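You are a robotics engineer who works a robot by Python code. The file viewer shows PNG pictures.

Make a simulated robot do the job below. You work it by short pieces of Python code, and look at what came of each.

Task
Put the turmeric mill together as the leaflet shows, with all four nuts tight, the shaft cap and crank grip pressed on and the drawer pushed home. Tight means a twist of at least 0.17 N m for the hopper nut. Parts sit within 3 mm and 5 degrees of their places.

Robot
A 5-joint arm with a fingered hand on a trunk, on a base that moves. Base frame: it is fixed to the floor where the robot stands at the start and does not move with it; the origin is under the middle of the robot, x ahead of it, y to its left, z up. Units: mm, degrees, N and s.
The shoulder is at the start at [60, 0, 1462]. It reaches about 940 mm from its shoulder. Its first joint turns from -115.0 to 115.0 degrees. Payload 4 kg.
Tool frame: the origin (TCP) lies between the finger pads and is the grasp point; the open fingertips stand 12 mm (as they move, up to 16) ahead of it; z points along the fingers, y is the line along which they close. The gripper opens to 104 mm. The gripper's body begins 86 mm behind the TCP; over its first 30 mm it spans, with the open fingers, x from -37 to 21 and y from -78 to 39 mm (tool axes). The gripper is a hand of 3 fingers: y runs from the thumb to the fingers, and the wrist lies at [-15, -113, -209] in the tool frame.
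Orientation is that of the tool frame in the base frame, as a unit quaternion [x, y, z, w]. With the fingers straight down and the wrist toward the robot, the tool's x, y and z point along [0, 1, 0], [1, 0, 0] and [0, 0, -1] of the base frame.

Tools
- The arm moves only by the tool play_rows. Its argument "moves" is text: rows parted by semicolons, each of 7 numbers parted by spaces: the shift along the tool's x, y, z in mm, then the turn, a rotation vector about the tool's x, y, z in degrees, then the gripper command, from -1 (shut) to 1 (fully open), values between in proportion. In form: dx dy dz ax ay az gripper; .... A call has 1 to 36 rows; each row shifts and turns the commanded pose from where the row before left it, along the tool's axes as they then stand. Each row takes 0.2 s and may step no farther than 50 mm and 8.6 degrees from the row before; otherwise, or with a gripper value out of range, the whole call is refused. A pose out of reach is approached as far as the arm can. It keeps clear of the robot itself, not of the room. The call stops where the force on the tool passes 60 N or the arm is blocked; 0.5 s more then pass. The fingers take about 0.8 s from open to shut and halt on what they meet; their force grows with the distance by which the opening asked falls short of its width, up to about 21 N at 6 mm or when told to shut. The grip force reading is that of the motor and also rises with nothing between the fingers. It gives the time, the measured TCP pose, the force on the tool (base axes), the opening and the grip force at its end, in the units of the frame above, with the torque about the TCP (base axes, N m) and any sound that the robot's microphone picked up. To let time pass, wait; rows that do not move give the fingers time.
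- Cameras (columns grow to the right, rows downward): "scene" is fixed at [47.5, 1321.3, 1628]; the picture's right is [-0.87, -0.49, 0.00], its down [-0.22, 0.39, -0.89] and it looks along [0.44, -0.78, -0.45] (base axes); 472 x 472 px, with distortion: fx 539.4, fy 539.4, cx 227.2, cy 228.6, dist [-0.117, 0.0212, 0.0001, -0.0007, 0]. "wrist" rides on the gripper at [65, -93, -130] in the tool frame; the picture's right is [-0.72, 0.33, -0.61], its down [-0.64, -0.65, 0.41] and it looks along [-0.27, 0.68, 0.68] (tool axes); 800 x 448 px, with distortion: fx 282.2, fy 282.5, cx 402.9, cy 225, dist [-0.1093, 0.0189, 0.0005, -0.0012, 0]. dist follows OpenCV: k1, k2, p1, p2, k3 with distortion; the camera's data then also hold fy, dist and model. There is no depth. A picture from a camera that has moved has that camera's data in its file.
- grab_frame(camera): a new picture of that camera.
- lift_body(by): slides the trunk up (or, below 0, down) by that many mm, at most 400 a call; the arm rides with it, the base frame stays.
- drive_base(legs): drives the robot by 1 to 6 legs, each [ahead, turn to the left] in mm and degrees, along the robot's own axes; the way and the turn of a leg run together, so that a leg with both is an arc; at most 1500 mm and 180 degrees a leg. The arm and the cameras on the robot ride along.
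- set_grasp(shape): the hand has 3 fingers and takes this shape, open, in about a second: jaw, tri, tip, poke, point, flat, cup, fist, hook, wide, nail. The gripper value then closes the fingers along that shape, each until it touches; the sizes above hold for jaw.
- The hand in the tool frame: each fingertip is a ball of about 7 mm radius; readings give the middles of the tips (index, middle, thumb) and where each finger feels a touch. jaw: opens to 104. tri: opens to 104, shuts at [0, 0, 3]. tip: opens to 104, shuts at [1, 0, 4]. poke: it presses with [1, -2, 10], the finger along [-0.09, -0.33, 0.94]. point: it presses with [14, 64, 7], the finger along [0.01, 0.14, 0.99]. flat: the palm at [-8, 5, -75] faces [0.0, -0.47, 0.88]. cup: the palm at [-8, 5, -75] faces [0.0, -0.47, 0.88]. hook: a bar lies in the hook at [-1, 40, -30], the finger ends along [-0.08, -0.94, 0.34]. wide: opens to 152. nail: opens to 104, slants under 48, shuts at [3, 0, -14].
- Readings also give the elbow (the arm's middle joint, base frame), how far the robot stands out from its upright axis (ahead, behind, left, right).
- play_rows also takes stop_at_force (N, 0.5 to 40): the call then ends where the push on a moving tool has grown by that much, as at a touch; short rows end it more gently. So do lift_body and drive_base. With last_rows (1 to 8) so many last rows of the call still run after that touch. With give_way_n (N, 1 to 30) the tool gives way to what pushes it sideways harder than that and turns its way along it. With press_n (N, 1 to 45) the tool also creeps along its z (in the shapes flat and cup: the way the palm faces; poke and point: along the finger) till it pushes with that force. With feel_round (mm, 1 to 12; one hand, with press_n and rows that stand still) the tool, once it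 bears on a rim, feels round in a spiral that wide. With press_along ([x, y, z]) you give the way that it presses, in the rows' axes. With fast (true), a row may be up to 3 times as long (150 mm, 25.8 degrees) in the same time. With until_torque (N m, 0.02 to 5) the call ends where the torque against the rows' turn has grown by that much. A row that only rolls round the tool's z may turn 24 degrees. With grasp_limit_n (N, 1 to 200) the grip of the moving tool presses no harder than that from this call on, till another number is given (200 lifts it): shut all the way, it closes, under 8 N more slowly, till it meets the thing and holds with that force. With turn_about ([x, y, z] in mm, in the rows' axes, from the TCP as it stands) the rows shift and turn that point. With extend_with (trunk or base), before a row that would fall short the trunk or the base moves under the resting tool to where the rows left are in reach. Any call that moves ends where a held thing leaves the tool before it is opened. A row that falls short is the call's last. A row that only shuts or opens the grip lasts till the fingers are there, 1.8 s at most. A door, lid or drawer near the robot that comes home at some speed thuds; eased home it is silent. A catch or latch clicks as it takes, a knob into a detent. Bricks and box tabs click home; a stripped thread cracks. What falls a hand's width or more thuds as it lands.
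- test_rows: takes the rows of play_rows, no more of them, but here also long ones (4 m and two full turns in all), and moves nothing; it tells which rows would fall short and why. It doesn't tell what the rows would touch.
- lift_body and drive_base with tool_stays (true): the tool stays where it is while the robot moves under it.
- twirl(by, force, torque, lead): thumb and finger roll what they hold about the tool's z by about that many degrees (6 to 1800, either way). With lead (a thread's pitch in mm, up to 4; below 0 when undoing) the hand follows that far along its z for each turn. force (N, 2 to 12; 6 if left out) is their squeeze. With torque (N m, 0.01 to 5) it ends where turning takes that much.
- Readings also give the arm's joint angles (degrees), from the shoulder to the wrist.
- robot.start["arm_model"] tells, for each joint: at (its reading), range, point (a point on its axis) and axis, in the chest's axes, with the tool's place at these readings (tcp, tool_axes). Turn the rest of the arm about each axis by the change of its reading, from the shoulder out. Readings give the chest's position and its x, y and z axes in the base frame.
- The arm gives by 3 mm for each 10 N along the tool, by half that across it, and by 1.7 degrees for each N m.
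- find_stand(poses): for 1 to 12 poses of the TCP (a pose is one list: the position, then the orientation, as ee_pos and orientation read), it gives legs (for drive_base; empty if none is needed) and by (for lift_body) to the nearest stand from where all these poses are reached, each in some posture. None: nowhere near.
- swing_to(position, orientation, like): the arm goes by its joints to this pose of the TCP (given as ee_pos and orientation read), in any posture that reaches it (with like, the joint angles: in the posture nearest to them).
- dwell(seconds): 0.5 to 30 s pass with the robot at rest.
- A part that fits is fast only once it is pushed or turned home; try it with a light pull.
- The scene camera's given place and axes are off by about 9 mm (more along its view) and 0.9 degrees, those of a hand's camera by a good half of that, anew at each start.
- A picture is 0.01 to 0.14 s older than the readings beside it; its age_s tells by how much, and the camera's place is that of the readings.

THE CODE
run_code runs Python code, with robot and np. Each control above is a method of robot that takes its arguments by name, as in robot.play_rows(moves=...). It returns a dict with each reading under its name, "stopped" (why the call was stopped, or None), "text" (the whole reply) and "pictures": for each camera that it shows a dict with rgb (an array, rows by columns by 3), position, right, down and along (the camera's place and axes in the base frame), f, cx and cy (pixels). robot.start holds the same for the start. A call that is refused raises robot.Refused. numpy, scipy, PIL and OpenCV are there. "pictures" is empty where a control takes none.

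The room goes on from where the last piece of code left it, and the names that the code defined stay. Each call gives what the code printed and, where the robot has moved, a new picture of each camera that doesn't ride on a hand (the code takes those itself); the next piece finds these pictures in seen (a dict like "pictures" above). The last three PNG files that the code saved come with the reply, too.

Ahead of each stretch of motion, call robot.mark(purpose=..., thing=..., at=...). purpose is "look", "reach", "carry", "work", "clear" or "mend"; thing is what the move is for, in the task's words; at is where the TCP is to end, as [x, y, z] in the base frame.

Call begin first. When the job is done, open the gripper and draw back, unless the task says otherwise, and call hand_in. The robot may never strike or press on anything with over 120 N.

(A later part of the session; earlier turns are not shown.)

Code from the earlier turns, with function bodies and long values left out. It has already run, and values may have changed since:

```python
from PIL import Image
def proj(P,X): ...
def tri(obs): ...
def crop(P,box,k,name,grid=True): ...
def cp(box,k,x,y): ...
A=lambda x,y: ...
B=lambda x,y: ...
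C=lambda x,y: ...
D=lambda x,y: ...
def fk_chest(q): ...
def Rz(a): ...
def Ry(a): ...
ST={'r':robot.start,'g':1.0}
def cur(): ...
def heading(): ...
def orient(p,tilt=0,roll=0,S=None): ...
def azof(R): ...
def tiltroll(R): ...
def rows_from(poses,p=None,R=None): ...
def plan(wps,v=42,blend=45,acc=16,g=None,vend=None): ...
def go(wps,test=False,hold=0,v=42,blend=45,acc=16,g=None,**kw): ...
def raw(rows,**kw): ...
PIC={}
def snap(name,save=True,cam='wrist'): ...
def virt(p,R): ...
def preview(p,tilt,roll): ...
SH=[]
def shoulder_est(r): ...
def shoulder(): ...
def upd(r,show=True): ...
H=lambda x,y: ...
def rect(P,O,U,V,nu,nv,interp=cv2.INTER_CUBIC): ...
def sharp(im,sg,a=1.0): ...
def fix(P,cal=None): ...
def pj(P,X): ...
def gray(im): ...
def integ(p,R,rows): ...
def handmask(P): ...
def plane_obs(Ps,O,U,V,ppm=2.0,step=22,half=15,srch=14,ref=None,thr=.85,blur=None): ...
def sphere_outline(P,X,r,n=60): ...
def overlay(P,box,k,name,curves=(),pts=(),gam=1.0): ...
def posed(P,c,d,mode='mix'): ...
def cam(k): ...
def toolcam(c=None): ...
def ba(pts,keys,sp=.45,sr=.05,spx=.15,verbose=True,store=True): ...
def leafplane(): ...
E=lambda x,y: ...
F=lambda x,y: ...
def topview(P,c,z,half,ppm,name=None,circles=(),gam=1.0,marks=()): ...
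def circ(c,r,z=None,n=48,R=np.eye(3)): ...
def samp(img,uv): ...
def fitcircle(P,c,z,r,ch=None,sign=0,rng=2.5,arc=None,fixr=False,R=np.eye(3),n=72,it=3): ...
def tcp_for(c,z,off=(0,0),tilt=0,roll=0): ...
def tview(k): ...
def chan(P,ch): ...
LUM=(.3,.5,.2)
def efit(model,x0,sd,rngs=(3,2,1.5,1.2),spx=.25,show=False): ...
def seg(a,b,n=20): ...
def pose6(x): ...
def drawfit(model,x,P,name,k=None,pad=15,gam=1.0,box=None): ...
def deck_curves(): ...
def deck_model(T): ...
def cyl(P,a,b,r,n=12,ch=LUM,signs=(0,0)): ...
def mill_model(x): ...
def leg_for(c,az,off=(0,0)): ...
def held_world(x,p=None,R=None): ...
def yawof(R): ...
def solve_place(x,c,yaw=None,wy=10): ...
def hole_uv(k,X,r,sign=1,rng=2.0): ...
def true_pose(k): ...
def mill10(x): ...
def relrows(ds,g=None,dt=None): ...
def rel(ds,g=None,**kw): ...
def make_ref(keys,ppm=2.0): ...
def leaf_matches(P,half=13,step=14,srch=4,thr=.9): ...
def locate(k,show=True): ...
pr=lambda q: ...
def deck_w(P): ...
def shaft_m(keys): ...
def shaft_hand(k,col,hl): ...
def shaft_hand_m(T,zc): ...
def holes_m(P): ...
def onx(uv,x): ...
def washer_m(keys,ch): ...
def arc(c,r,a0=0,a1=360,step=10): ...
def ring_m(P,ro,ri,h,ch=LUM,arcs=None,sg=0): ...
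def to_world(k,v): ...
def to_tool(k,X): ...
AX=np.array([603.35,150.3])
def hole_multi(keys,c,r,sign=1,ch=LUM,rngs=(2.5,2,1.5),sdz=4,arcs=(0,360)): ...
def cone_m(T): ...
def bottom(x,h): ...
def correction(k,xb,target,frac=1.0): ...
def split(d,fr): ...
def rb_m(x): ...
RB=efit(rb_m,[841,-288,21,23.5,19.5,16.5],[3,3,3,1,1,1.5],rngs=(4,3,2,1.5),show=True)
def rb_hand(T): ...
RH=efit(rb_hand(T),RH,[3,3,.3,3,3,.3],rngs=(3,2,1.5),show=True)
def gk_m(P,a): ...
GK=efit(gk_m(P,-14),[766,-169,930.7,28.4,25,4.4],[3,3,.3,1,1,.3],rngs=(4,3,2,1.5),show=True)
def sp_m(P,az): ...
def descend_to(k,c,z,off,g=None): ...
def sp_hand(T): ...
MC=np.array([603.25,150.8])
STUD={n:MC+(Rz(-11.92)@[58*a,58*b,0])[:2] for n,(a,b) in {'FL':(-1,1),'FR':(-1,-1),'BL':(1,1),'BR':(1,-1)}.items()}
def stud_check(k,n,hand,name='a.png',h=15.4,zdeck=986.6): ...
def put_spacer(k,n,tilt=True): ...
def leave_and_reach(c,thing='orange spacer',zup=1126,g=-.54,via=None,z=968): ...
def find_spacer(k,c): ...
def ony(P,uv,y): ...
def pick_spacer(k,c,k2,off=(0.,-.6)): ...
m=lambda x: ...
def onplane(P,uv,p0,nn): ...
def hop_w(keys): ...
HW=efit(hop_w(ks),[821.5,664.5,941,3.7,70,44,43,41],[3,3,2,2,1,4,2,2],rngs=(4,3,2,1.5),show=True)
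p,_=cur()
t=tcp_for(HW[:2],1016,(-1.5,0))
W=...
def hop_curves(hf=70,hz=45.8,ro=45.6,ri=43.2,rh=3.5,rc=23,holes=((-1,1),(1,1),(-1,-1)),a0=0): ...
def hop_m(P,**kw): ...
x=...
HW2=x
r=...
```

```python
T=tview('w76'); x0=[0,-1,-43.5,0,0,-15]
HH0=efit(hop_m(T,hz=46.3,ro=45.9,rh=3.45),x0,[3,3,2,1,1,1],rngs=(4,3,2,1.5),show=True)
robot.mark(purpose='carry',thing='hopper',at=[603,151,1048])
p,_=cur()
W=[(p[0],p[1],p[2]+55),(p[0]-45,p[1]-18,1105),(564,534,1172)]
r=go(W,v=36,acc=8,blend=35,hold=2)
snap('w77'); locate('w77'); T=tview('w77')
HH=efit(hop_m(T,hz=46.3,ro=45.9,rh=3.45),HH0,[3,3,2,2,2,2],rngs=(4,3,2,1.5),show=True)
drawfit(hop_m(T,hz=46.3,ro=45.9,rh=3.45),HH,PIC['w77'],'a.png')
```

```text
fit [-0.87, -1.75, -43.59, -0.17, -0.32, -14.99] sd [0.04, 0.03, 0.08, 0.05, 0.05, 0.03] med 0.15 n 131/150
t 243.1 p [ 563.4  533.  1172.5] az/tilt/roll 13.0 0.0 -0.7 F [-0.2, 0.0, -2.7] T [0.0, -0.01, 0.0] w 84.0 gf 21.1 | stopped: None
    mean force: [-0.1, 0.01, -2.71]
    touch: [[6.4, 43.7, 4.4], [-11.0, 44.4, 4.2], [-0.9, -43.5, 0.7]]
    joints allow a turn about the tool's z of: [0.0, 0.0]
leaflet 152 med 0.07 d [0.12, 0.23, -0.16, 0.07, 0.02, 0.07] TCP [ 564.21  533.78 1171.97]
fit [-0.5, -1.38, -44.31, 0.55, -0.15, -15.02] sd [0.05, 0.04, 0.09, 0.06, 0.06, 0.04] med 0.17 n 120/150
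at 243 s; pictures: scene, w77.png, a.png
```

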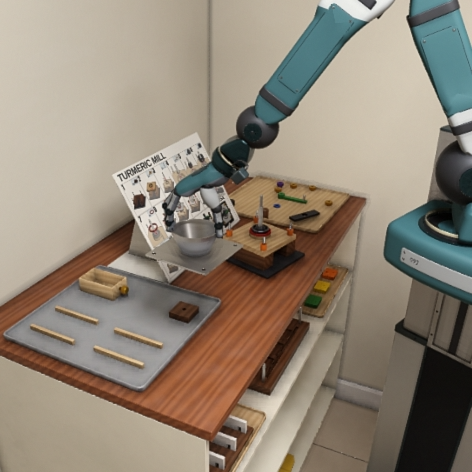

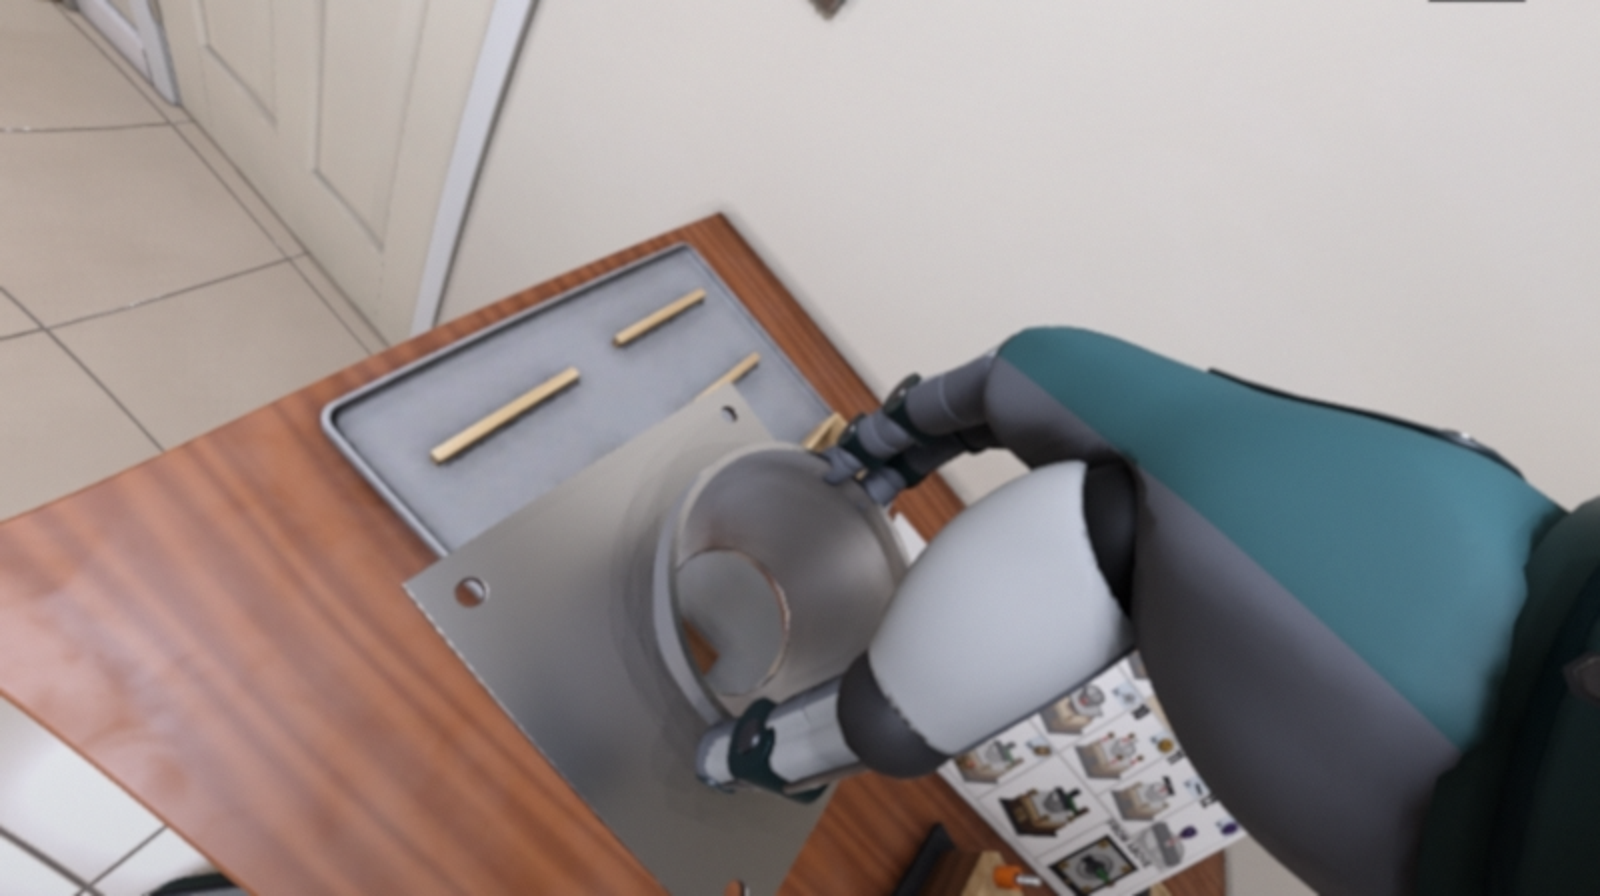

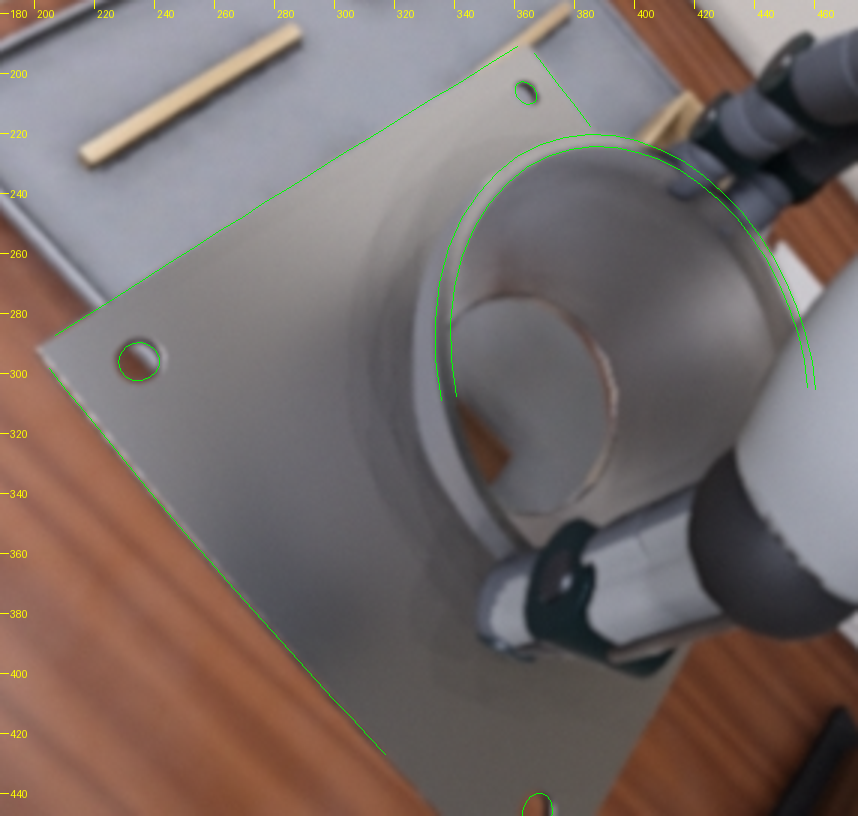

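```python
from scipy.optimize import brentq
def stand_for(c,az,xs,off=(0,0)):
    p=np.array([c[0],c[1],0.])-Rz(az)@np.array([off[1],off[0],0])
    return brentq(lambda y: azof(orient(p,0,0,np.array([xs,y,1343.])))-az,-700,900)
def legs_to(S,hd,rev=True):
    S0_=shoulder(); h0=heading(); u=lambda h:np.array([np.cos(np.radians(h)),np.sin(np.radians(h))])
    c0=S0_[:2]-60*u(h0); c1=np.array(S[:2])-60*u(hd); d=c1-c0; L=np.linalg.norm(d)
    h=np.degrees(np.arctan2(-d[1],-d[0])) if rev else np.degrees(np.arctan2(d[1],d[0]))
    print('from',c0,h0,'to',c1,hd)
    return [[0,round(h-h0,2)],[round(-L if rev else L,1),0],[0,round(hd-h,2)]]
ys=stand_for(MC,-11.92+15.0,123,(-1.4,-.6)); print(ys, shoulder(), heading(), ST['r']['robot x, y, heading'])
legs=legs_to((123,ys),62); print(legs)
```

```text
111.20885526590253 [ 101.04  409.42 1343.05] 72.45286537569099 [84.5, 353.4, 72.5]
from [ 82.95 352.21] 72.45286537569099 to [94.83 58.23] 62
[[0, np.float64(19.86)], [np.float64(-294.2), 0], [0, np.float64(-30.31)]]
at 243 s; pictures: none, as the robot has not moved
```

```python
robot.mark(purpose='carry',thing='hopper',at=[603,151,1172])
r=upd(robot.drive_base(legs=[[0,19.9],[-297,0],[0,-30.3]])); SH.clear()
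print(r['robot x, y, heading'], shoulder(), heading())
snap('w78'); locate('w78'); T=tview('w78')
HM=lambda T: hop_m(T,hz=46.3,ro=45.9,rh=3.45)
HH=efit(HM(T),HH,[3,3,2,2,2,2],rngs=(3,2,1.5),show=True)
print(solve_place(HH,np.array([*MC,1030])), stand_for(MC,-11.92-HH[5],shoulder()[0],(HH[1],HH[0])))
```

```text
t 247.9 p [ 602.8  147.1 1173.5] az/tilt/roll 3.3 0.0 -0.0 F [0.2, -0.9, -2.9] T [0.01, -0.03, -0.02] w 84.2 gf 21.1 | stopped: None
    touch: [[5.6, 45.0, 4.5], [-10.8, 44.8, 4.3], [0.3, -44.1, 1.0]]
[95.7, 49.7, 62.5] [ 125.03  105.15 1343.59] 62.43305391424338
leaflet 309 med 0.04 d [0.05, 0.03, -0.01, -0.05, -0.0, 0.04] TCP [ 602.35  147.79 1172.83]
fit [-0.67, -1.2, -44.21, 0.66, -0.29, -15.25] sd [0.06, 0.04, 0.1, 0.06, 0.07, 0.05] med 0.28 n 115/150
(array([ 603.99,  152.57, 1074.19,   -0.28,   -1.1 ]), array([ 0., -0.,  0.])) 108.98041475801222
at 248 s; pictures: scene, w78.png
```

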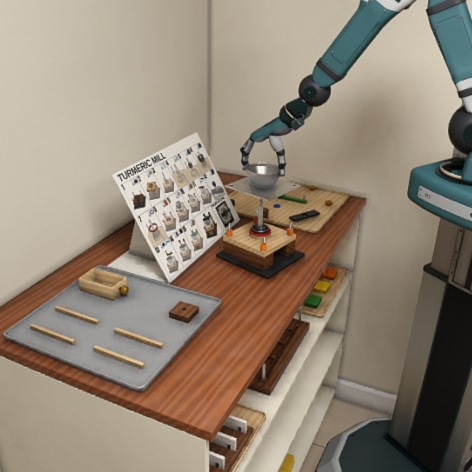

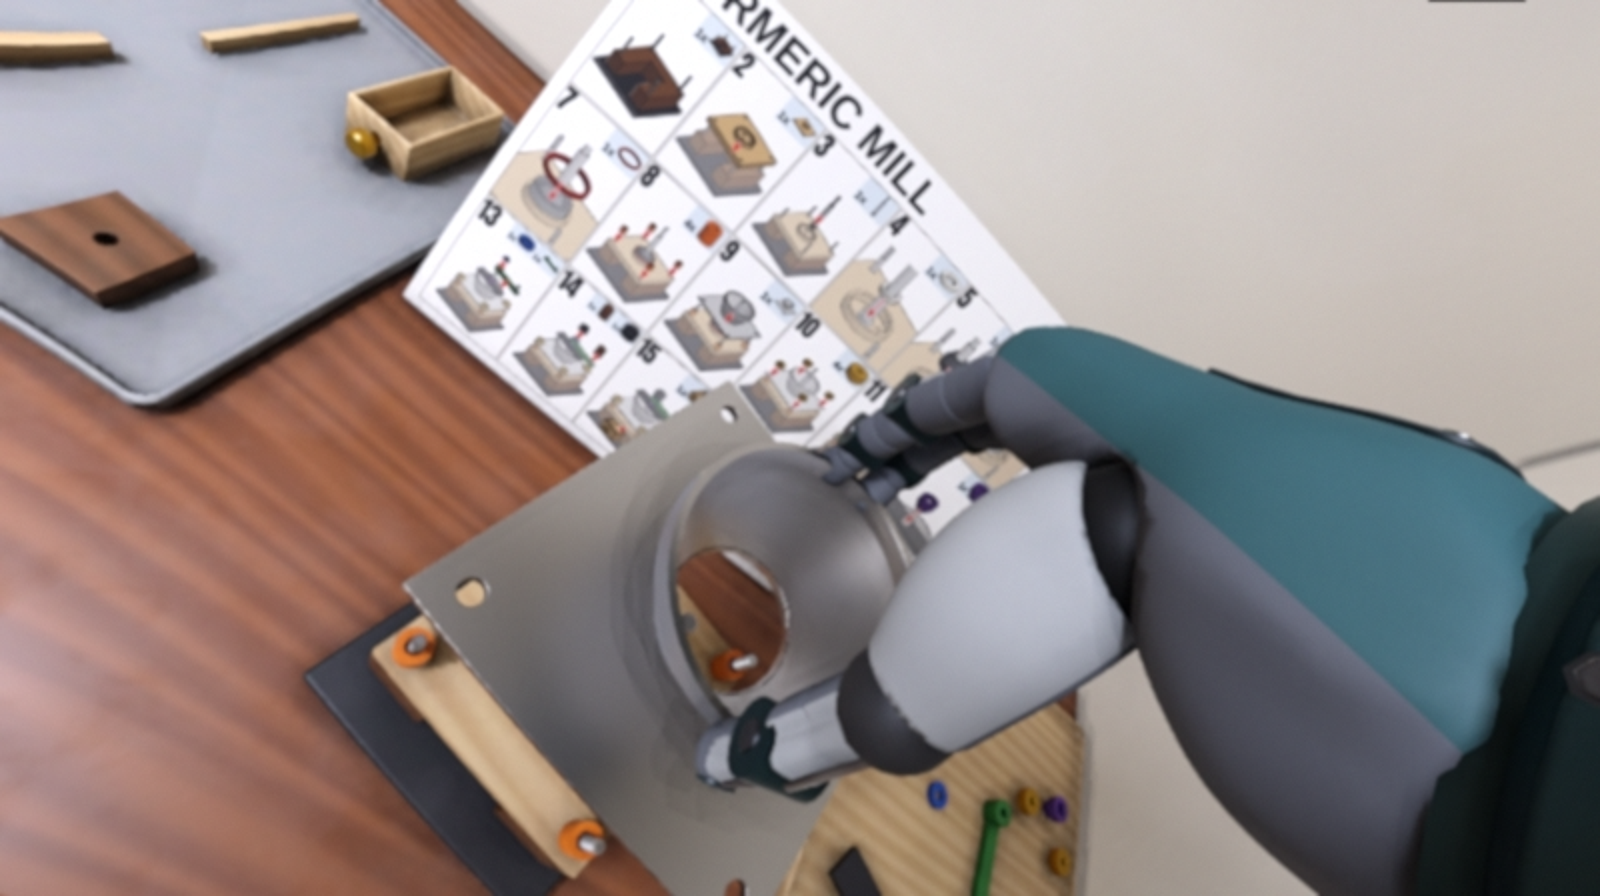

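```python
HH=np.array([-0.55,-1.35,-44.3,0.55,-0.2,-15.08])
v,e=solve_place(HH,np.array([*MC,1029.5]),yaw=-11.92); print(v,e)
robot.mark(purpose='carry',thing='hopper',at=[v[0],v[1],1049])
r=go([(v[0],v[1],1140,v[3],v[4]),tuple(v)],v=24,acc=6,blend=10,hold=2)
snap('w79'); locate('w79'); T=tview('w79')
def HM(T):
    f=hop_m(T,hz=46.3,ro=45.9,rh=3.45)
    return lambda x:[(P,X,0,ch) for P,X,sg,ch in f(x)]
HH=efit(HM(T),HH,[1,1,1,1,1,1],rngs=(2,1.5,1.2),show=True)
def hop_check(k,name='a.png'):
    Pw=cam(k); T=tview(k); ims=[]
    for i,n in enumerate(['FL','BL','FR']):
        c=pj(Pw,np.array([*STUD[n],1021.5])); c[1]=min(c[1],430)
        ims.append(overlay(PIC[k],(c[0]-20,c[1]-20,c[0]+20,c[1]+18),12,'t.png',[pj(T,X) for _,X,_,_ in HM(T)(HH)]+[(pj(Pw,circ(STUD[n],3,1021.5)),1)]))
    im=Image.new('RGB',(sum(i.width for i in ims),ims[0].height)); o=0
    for i in ims: im.paste(i,(o,0)); o+=i.width
    im.save(name)
    t,R=pose6(HH)
    for n,(sx,sy) in dict(FL=(-1,1),BL=(1,1),FR=(-1,-1),BR=(1,-1)).items():
        w=to_world(k,t+R@np.array([58*sx,58*sy,-3])); print(n,(w[:2]-STUD[n]).round(2),w[2].round(1))
hop_check('w79')
```

```text
[ 603.91  151.87 1073.81   -0.21    0.69] [ 0.07 -0.96  0.06]
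t 250.2 p [ 603.3  152.4 1072.8] az/tilt/roll 3.7 -0.2 0.4 F [-0.1, 0.0, -3.5] T [0.02, 0.03, 0.0] w 84.2 gf 20.7 | stopped: None
    mean force: [-0.22, 0.16, -2.87]
    touch: [[6.0, 45.4, 4.2], [-10.4, 44.9, 4.2], [-0.4, -44.4, 0.3]]
    joints allow a turn about the tool's z of: [0.0, 0.0]
leaflet 278 med 0.03 d [0.65, -0.71, 0.51, 0.1, 0.02, -0.06] TCP [ 603.91  152.47 1072.8 ]
fit [-1.08, -1.17, -43.63, 0.62, -0.01, -15.18] sd [0.05, 0.03, 0.1, 0.06, 0.07, 0.04] med 0.19 n 115/150
FL [-0.6   0.78] 1027.6
BL [-0.61  0.78] 1026.6
FR [-0.62  0.8 ] 1025.8
BR [-0.62  0.8 ] 1024.7
at 250 s; pictures: scene, w79.png, t.png, a.png
```

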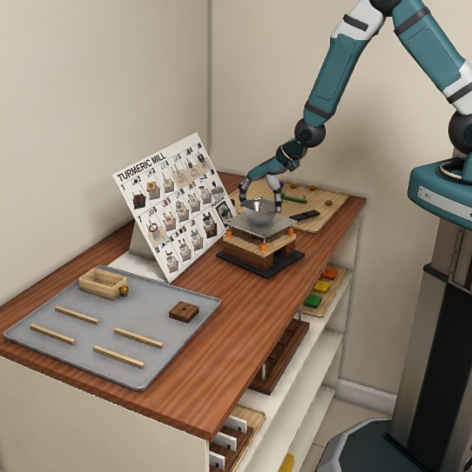

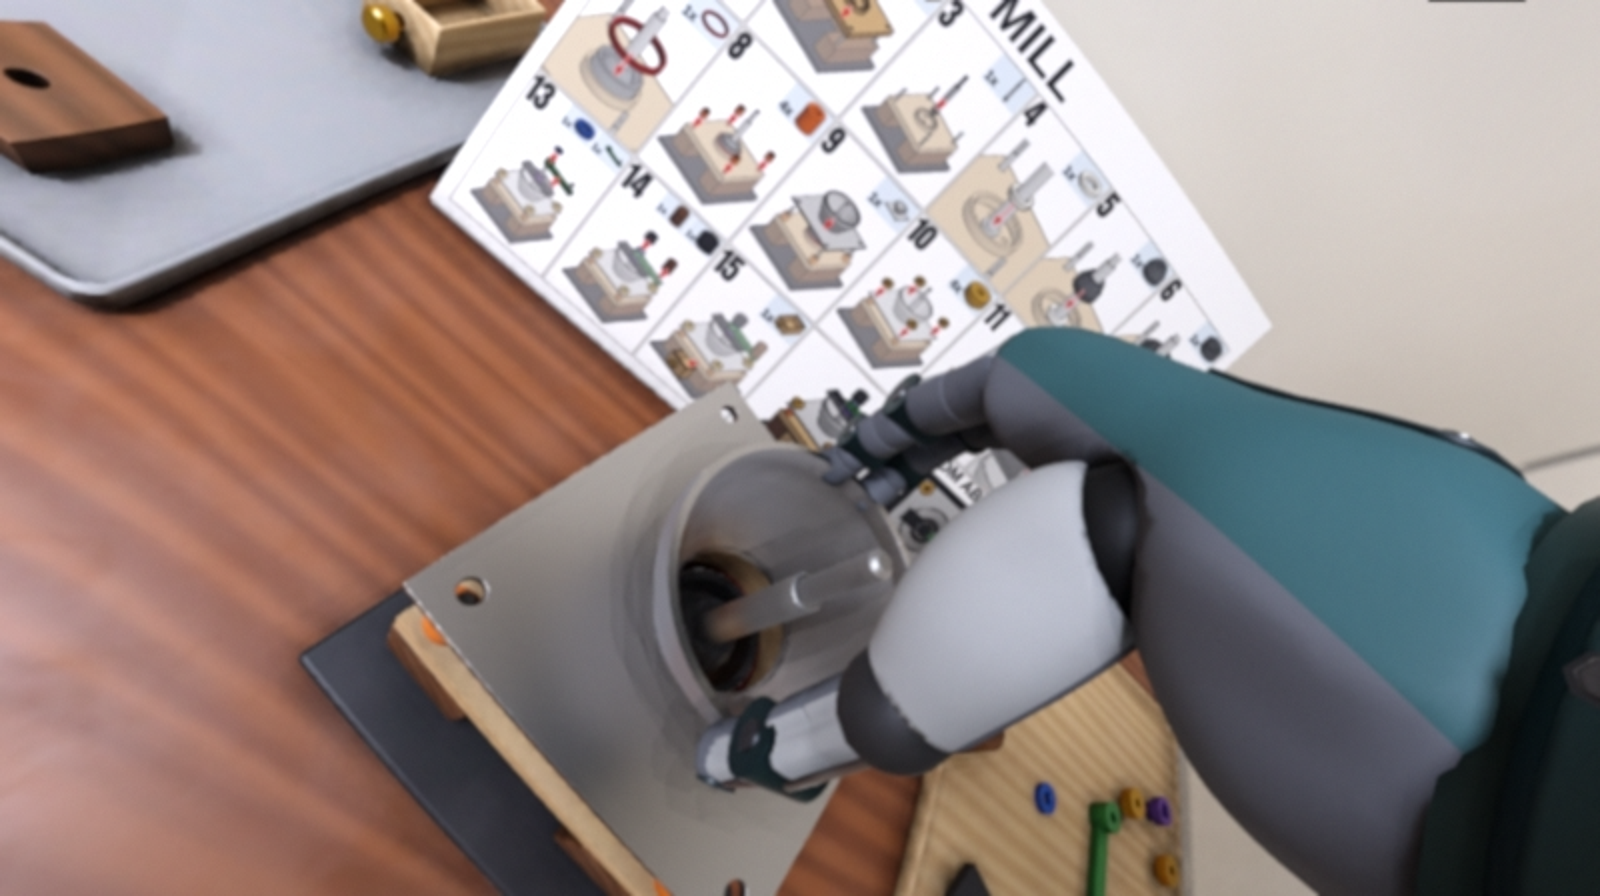

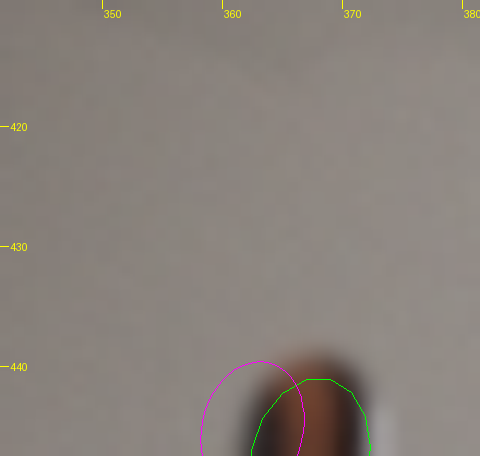

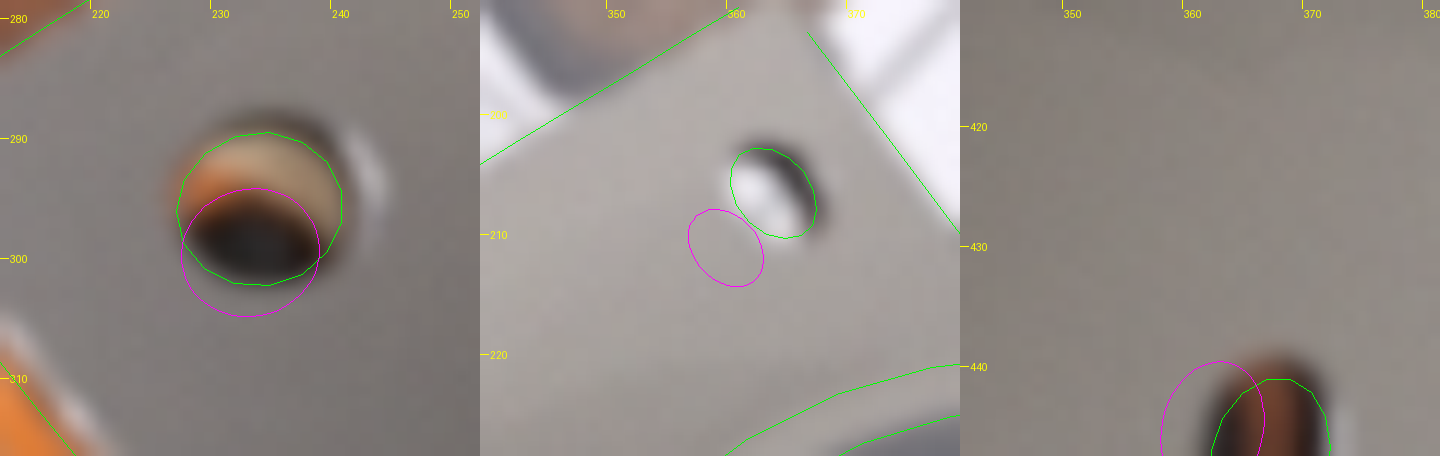

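```python
r=rel([(.3,-.5,-.8),(.2,-.3,-1)]+[(0,0,-1.5)]*4+[(0,0,-2.5,.04,-.1)]*5+[(0,0,-1.5)]*4,stop_at_force=4)
snap('w80'); locate('w80'); T=tview('w80')
HH=efit(HM(T),HH,[1,1,1,1,1,1],rngs=(2,1.5,1.2),show=True); hop_check('w80')
```

```text
t 253.3 p [ 603.4  152.3 1053.4] az/tilt/roll 3.6 -0.2 0.1 F [-1.3, 0.5, -1.3] T [0.01, 0.05, 0.0] w 84.4 gf 21.2 | stopped: stopped in row 13: the force on the tool changed by as much as was asked; the commanded pose now lies on the row's line, as far along as the tool got
    touch: [[5.4, 44.9, 3.8], [-11.2, 44.0, 4.1], [1.0, -44.1, 0.7]]
    joints allow a turn about the tool's z of: [0.0, 0.0]
    stopped in row 13: the force on the tool changed by as much as was asked; the commanded pose now lies on the row's line, as far along as the tool got
leaflet 275 med 0.02 d [0.24, -0.27, 0.14, 0.04, 0.03, 0.04] TCP [ 604.37  152.01 1053.31]
fit [-1.69, -1.81, -43.34, -0.88, 0.31, -15.56] sd [0.05, 0.03, 0.1, 0.06, 0.06, 0.04] med 0.16 n 113/150
FL [-0.49 -0.5 ] 1006.5
BL [-0.55 -0.8 ] 1005.8
FR [-0.78 -0.43] 1008.1
BR [-0.84 -0.73] 1007.4
at 253 s; pictures: scene, w80.png, t.png, a.png
```

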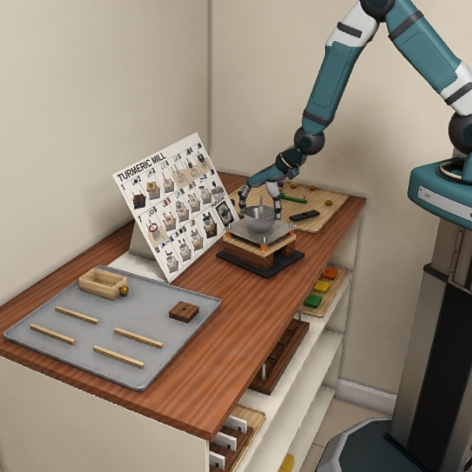

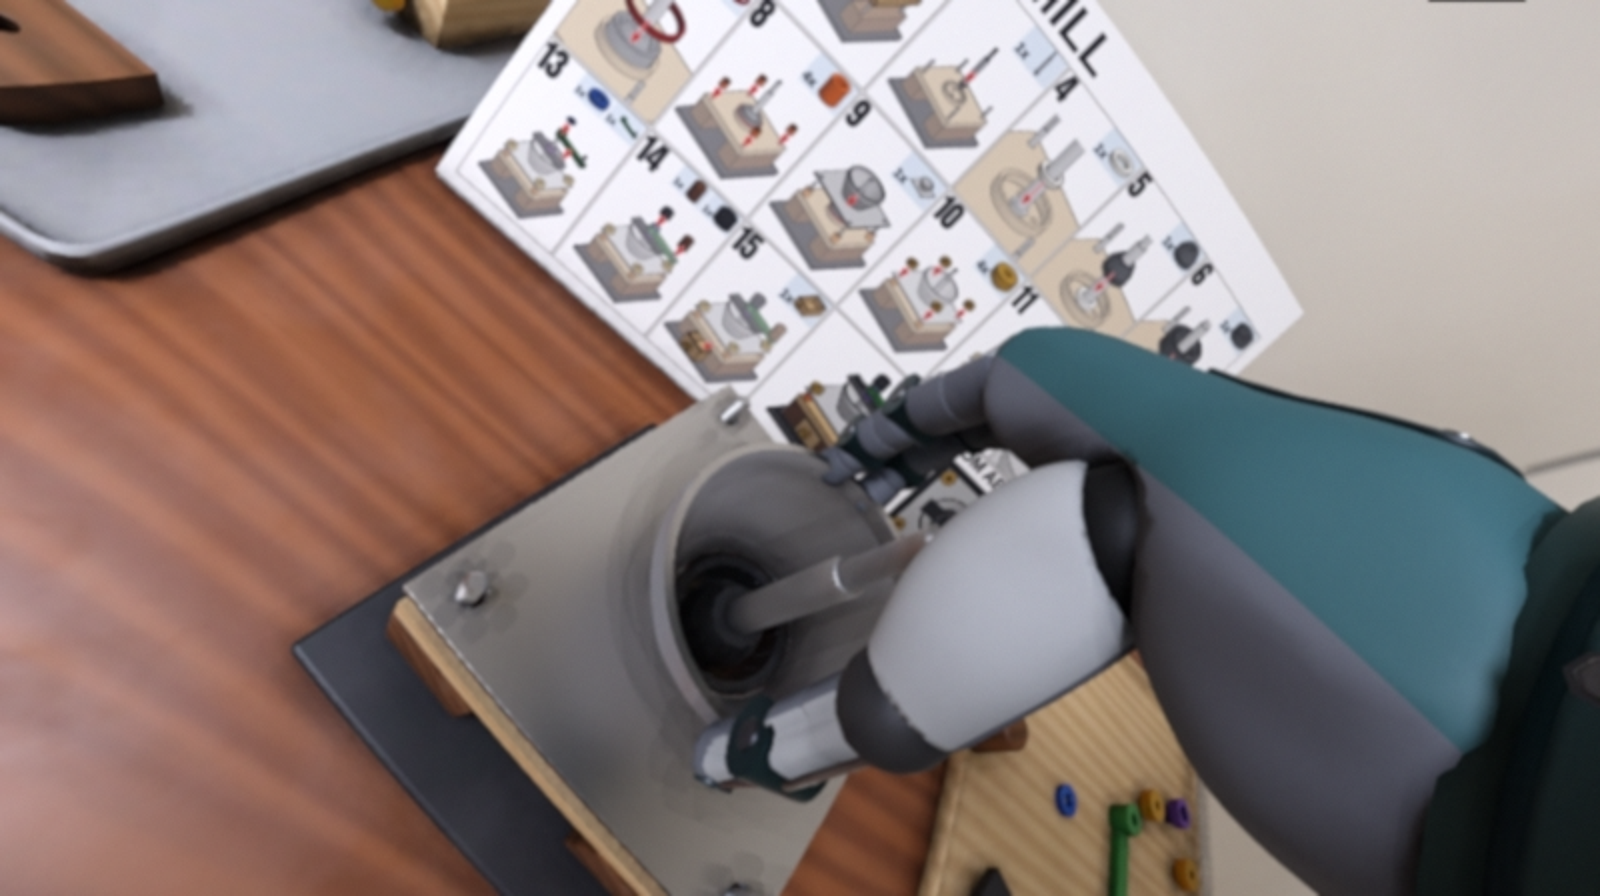

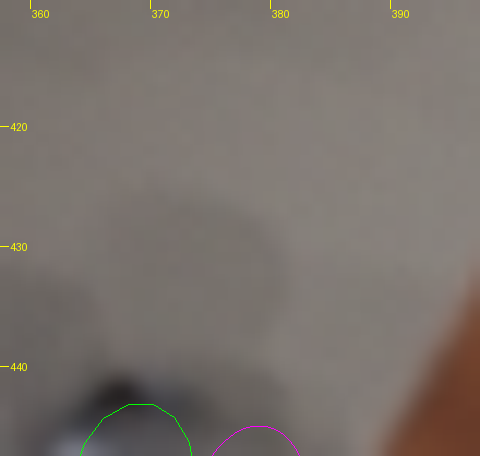

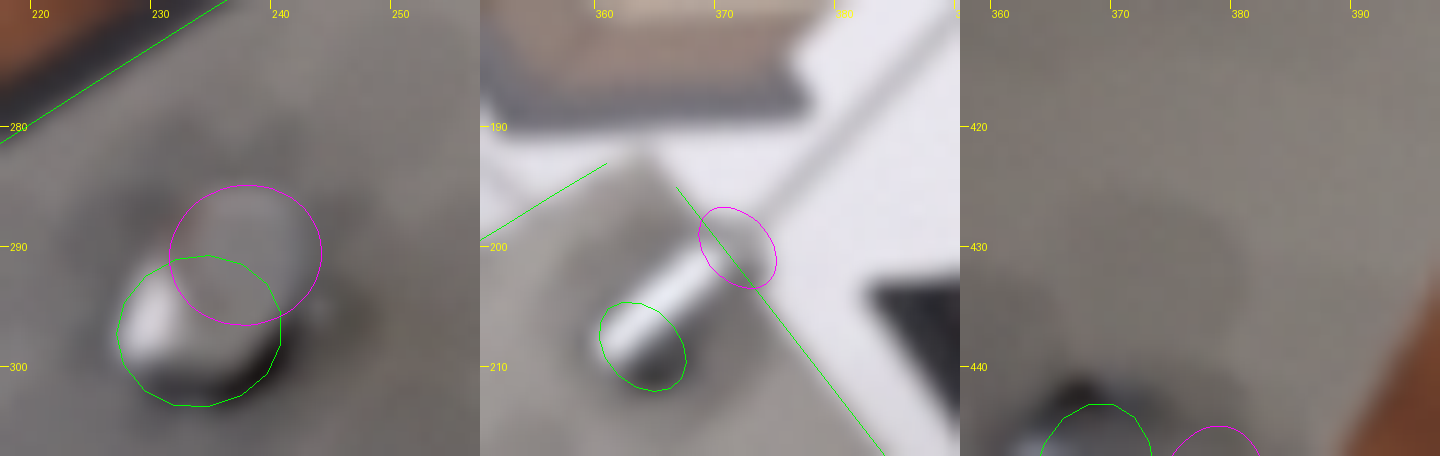

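```python
print('RB',RB,'RH',RH,'GK',GK)
P=cam('w75'); x=efit(lambda x:[(P,arc([HW2[0],HW2[1],x[0]],x[1],20,200,10),0,LUM),(cam('w71'),arc([HW[0],HW[1],x[0]],x[1],0,100,10),0,LUM)],[940.5,23],[.3,3],rngs=(4,3,2),show=True)
overlay(PIC['w75'],(295,265,395,365),9,'a.png',[(pj(P,circ(HW2[:2],r_,940.4)),i) for i,r_ in enumerate((22,24,26))])
Pw=cam('w80')
overlay(PIC['w80'],(315,250,425,370),8,'b.png',[(pj(Pw,circ(AX,r_,1006)),i) for i,r_ in enumerate((22,24,26))],gam=.6)
snap('s80',cam='scene',save=False); crop(PIC['s80'],(210,185,310,285),9,'c.png')
```

```text
RB [ 844.81 -292.     17.95   24.36   21.52   16.17] RH [ -0.01   0.27 -17.11  -0.19  -2.99  19.32] GK [ 765.42 -169.8   930.7    28.85   25.29    3.98]
fit [940.01, 23.38] sd [0.19, 0.09] med 0.39 n 17/30
at 253 s; pictures: a.png, b.png, c.png
```

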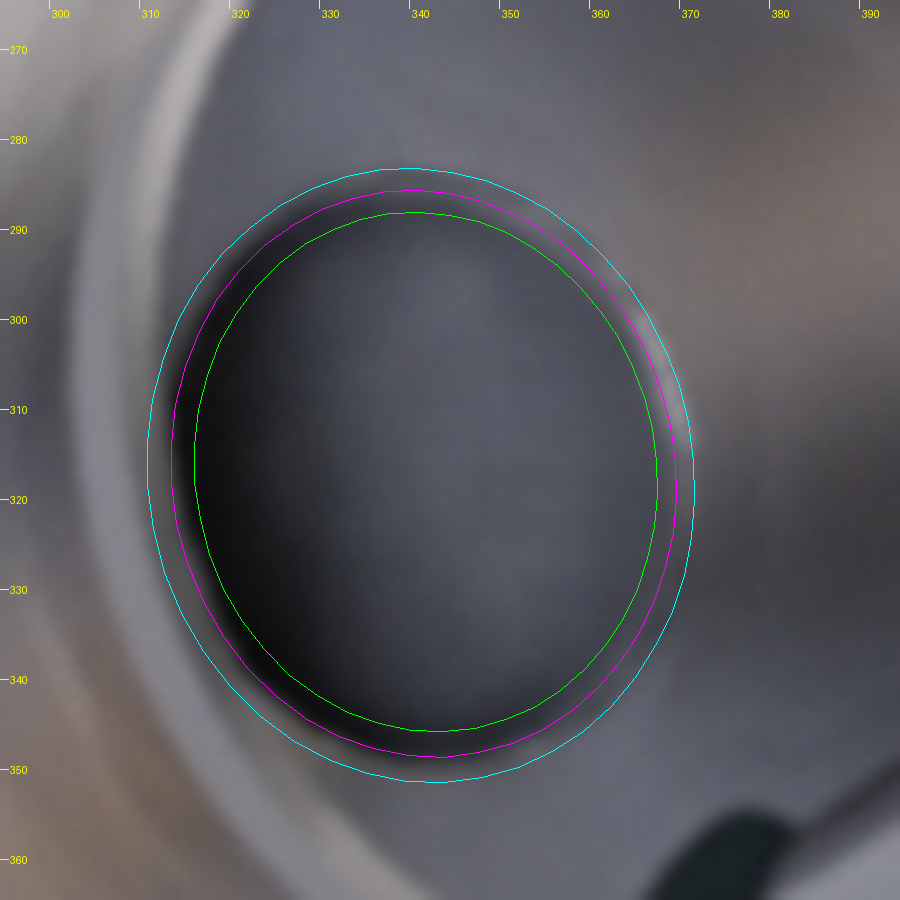

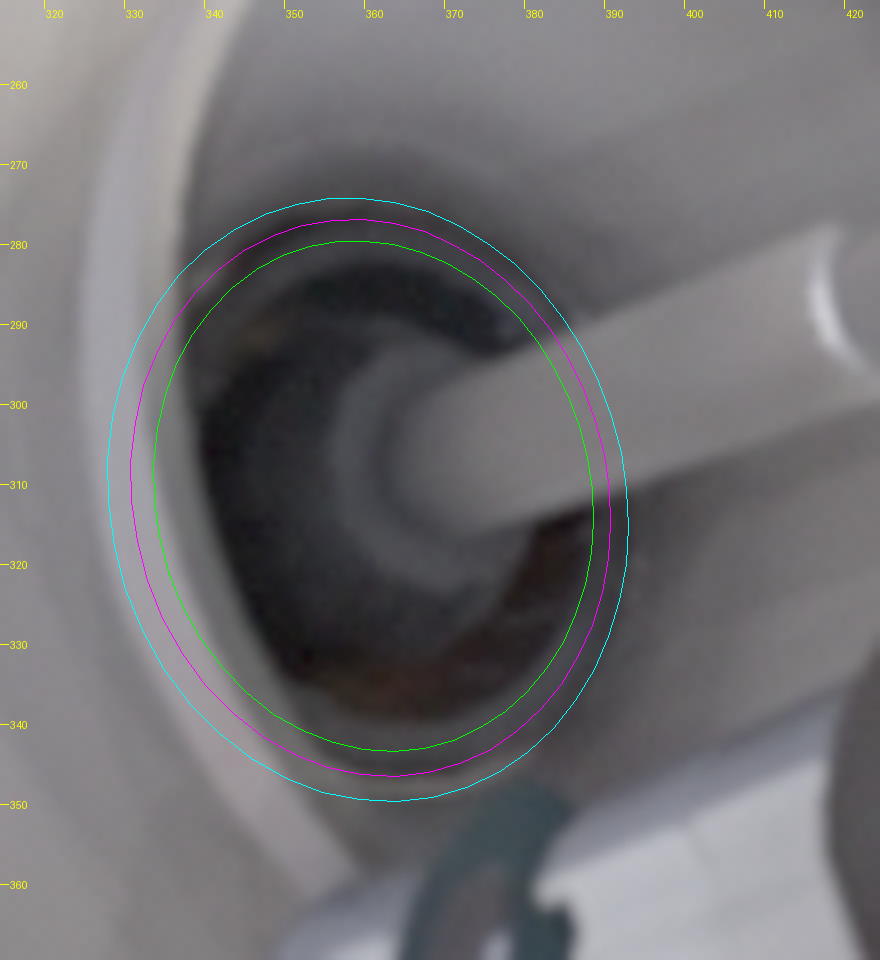

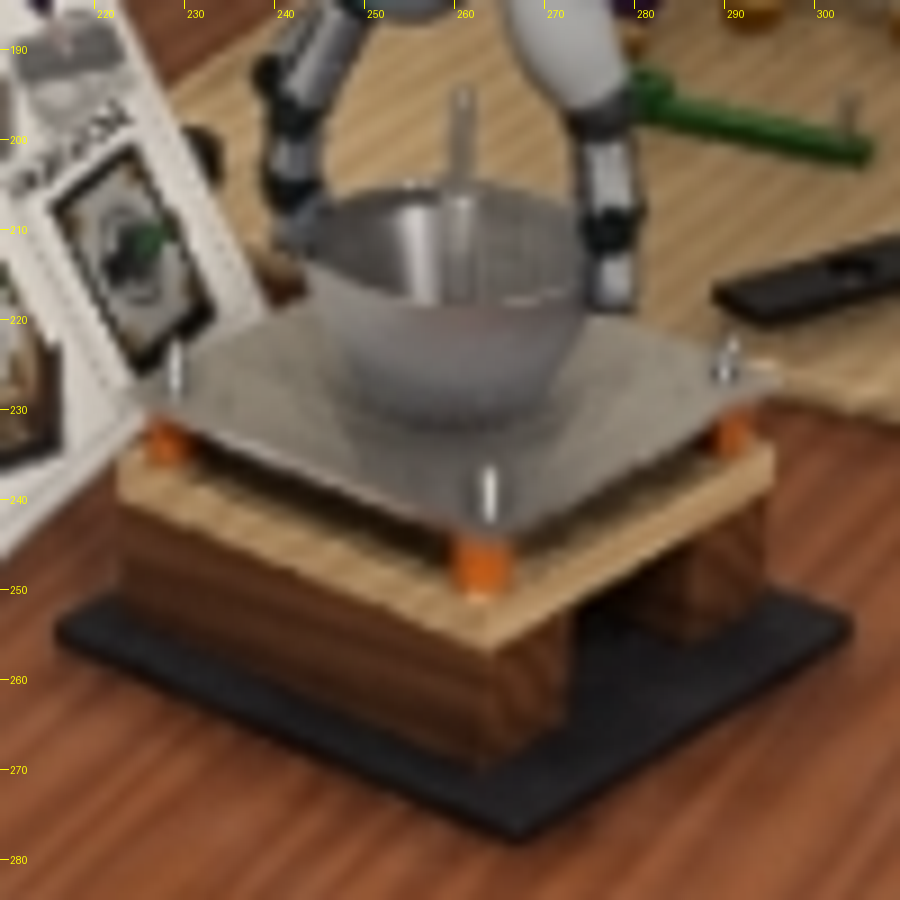

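```python
robot.mark(purpose='work',thing='hopper',at=[603.4,151.6,1048.5])
r=rel([(0,-.5,-.3),(0,-.3,-.7)]+[(0,0,-1)]*6,stop_at_force=7)
snap('w81',save=False); locate('w81'); T=tview('w81')
HH=efit(HM(T),HH,[1,1,1,1,1,1],rngs=(2,1.5,1.2),show=True); hop_check('w81')
```

```text
t 254.9 p [ 603.5  151.9 1053.3] az/tilt/roll 3.6 -0.3 0.3 F [-0.3, 3.9, -0.5] T [-0.02, 0.03, -0.09] w 84.5 gf 21.0 | stopped: stopped in row 5: the force on the tool changed by as much as was asked; the commanded pose now lies on the row's line, as far along as the tool got
    touch: [[6.9, 44.1, 4.1], [-11.0, 44.3, 5.2], [0.6, -45.0, 1.1]]
    joints allow a turn about the tool's z of: [0.0, 0.0]
    stopped in row 5: the force on the tool changed by as much as was asked; the commanded pose now lies on the row's line, as far along as the tool got
leaflet 272 med 0.03 d [0.13, -0.22, 0.18, 0.01, 0.01, 0.03] TCP [ 604.4   151.57 1053.33]
fit [-1.74, -1.4, -43.18, -0.94, 0.32, -15.47] sd [0.04, 0.03, 0.09, 0.05, 0.06, 0.04] med 0.18 n 119/150
FL [-0.55 -0.52] 1006.6
BL [-0.62 -0.84] 1005.9
FR [-0.86 -0.44] 1008.4
BR [-0.93 -0.76] 1007.7
at 255 s; pictures: scene, t.png, a.png
```

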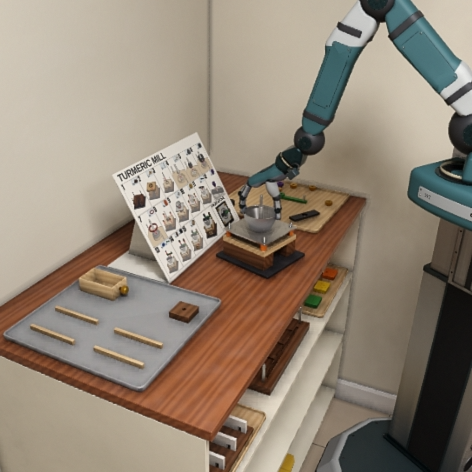

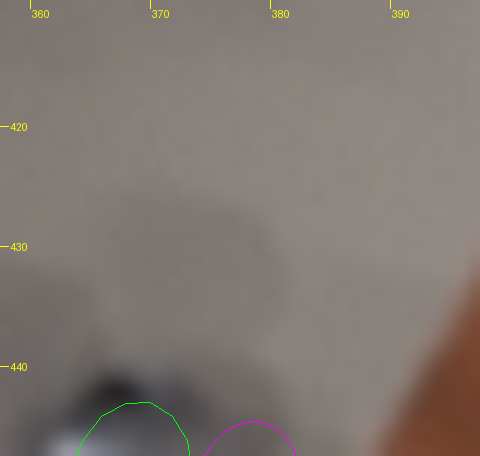

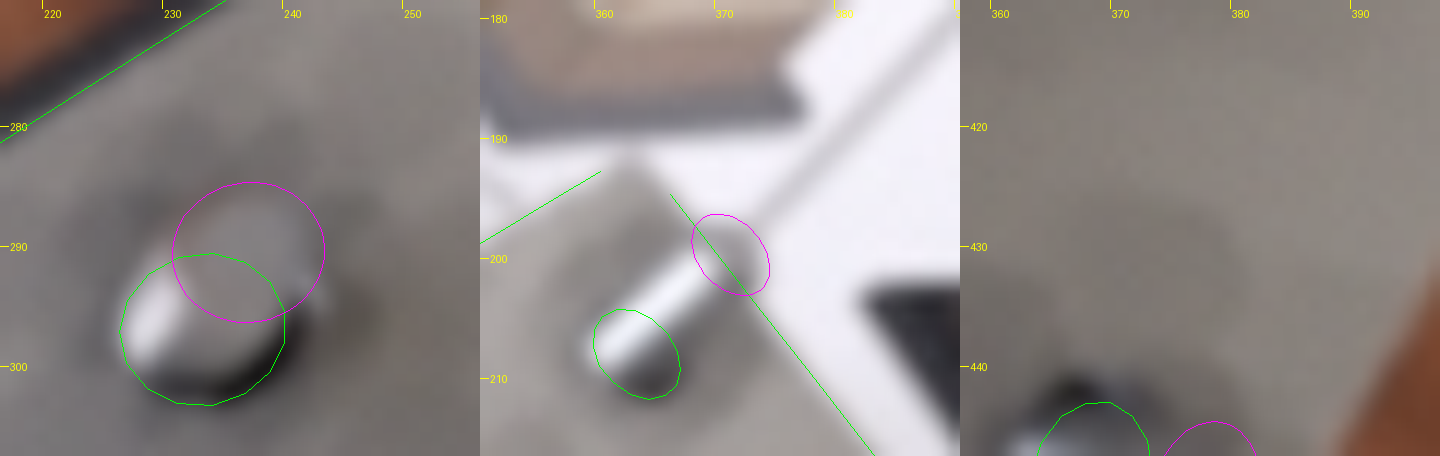

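```python
r=rel([(.3,.7,0),(.3,.7,0),(.3,.4,0),(0,0,0),(0,0,0),(0,0,0)],press_n=4)
print(r['text'][-400:])
snap('w82',save=False); locate('w82'); T=tview('w82')
HH=efit(HM(T),HH,[1,1,1,1,1,1],rngs=(2,1.5,1.2),show=True); hop_check('w82')
```

```text
t 256.2 p [ 605.   152.2 1052.4] az/tilt/roll 3.7 -0.2 0.4 F [-0.4, 2.0, 1.7] T [-0.02, 0.06, -0.09] w 84.5 gf 21.3 | stopped: None
    mean force: [-1.65, 1.83, 0.86]
    touch: [[6.8, 44.3, 4.1], [-11.1, 43.4, 4.1], [0.6, -44.0, 1.1]]
    joints allow a turn about the tool's z of: [0.0, 0.0]
.1]]
joint angles: [58.8, 37.0, 0.0, 126.7, 0.0, -20.4, 0.4]
elbow: [358.7, 121.3, 1593.0]
joints allow a turn about the tool's z of: [0.0, 0.0]
trunk travel left (down, up): [-856.0, 134.0]
robot x, y, heading: [95.6, 49.7, 62.6]
stands out: [368.0, 286.0, 326.0, 478.0]
chest position: [95.8, 52.6, 1343.7]
chest axes: [[0.4623, 0.8867, -0.0001], [-0.8867, 0.4623, -0.0003], [-0.0002, 0.0002, 1.0]]
leaflet 274 med 0.03 d [-0.05, -0.49, 0.43, -0.01, 0.05, 0.06] TCP [ 604.58  152.36 1052.33]
fit [-1.5, -1.96, -44.0, -1.16, 0.48, -15.93] sd [0.05, 0.04, 0.09, 0.06, 0.06, 0.04] med 0.24 n 119/150
FL [0.45 0.14] 1004.7
BL [ 0.19 -1.07] 1003.8
FR [-0.73  0.41] 1006.8
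BR [-1.   -0.79] 1005.9
at 256 s; pictures: scene, t.png, a.png
```

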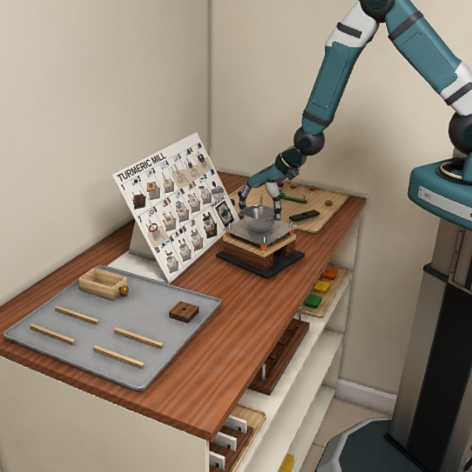

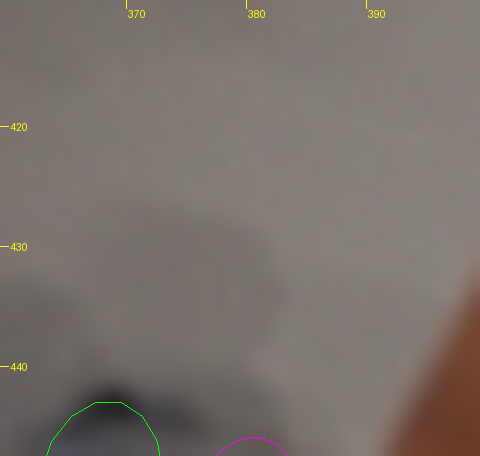

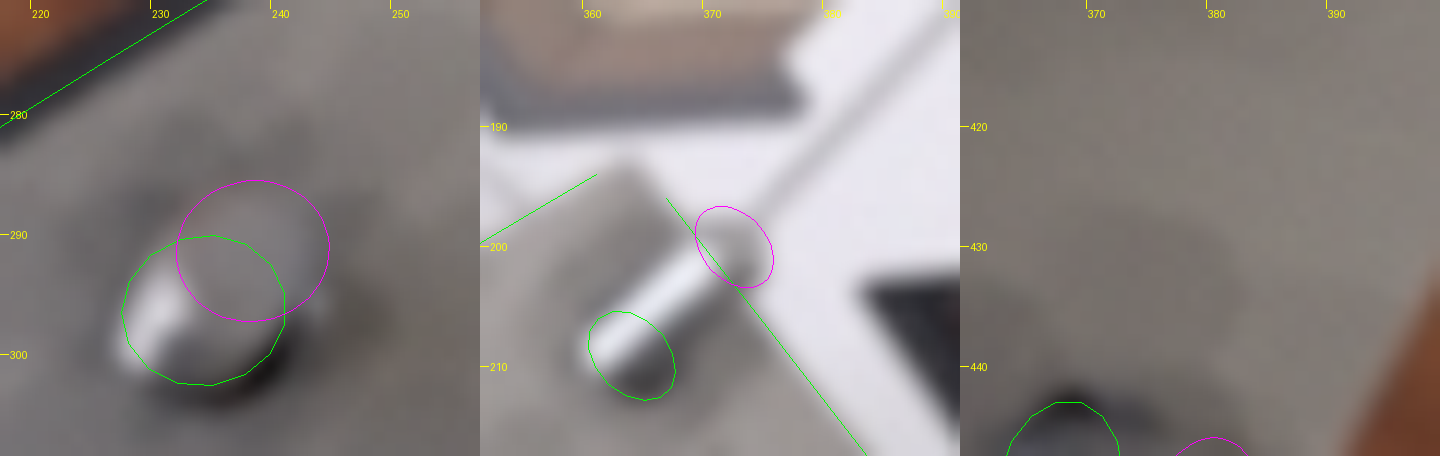

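```python
def hop_world(keys,t_=3.):
    def m(x):
        t,R=pose6(x[:6]); out=[]
        for k in keys:
            out+=[(cam(k),c@R.T+t,0,LUM) for c,sg in hop_curves(hz=46.3,ro=45.9,holes=())]
        return out
    return m
for k in ('w79','w80','w81','w82'):
    z0=1029 if k=='w79' else 1009
    x=efit(hop_world([k]),[*MC,z0,0,0,-11.92],[.7,.7,4,2,2,.5],rngs=(3,2,1.5),show=True)
ims=[snap('s82_%d'%i,cam='scene',save=False) for i in range(6)]
S=dict(cam('s82_0')); S['rgb']=np.mean([PIC['s82_%d'%i]['rgb'] for i in range(6)],0).astype(np.uint8)
sq=lambda h,z:np.array([[h*a,h*b,0] for a,b in ((-1,-1),(-1,1),(1,1),(1,-1),(-1,-1))])@Rz(-11.92).T+[*MC,z]
overlay(S['rgb'],(215,210,305,265),14,'a.png',[(pj(S,sq(70,986.5)),0),(pj(S,sq(70,1006)),1),(pj(S,sq(70,1010)),2)]+[(pj(S,circ(STUD[n],3,1021.5)),3) for n in STUD])
crop(S['rgb'],(215,210,305,265),14,'b.png')
```

```text
fit [602.61, 151.53, 1029.31, 0.94, 0.43, -11.96] sd [0.05, 0.04, 0.11, 0.07, 0.08, 0.05] med 0.19 n 94/102
fit [602.6, 150.23, 1010.06, -0.76, 0.48, -12.08] sd [0.05, 0.03, 0.11, 0.06, 0.07, 0.05] med 0.14 n 91/102
fit [602.57, 150.26, 1010.15, -0.73, 0.49, -12.02] sd [0.05, 0.03, 0.11, 0.06, 0.07, 0.05] med 0.12 n 87/102
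fit [602.74, 150.28, 1009.14, -1.28, 0.53, -12.04] sd [0.05, 0.04, 0.11, 0.06, 0.07, 0.06] med 0.18 n 95/102
at 256 s; pictures: a.png, b.png
```

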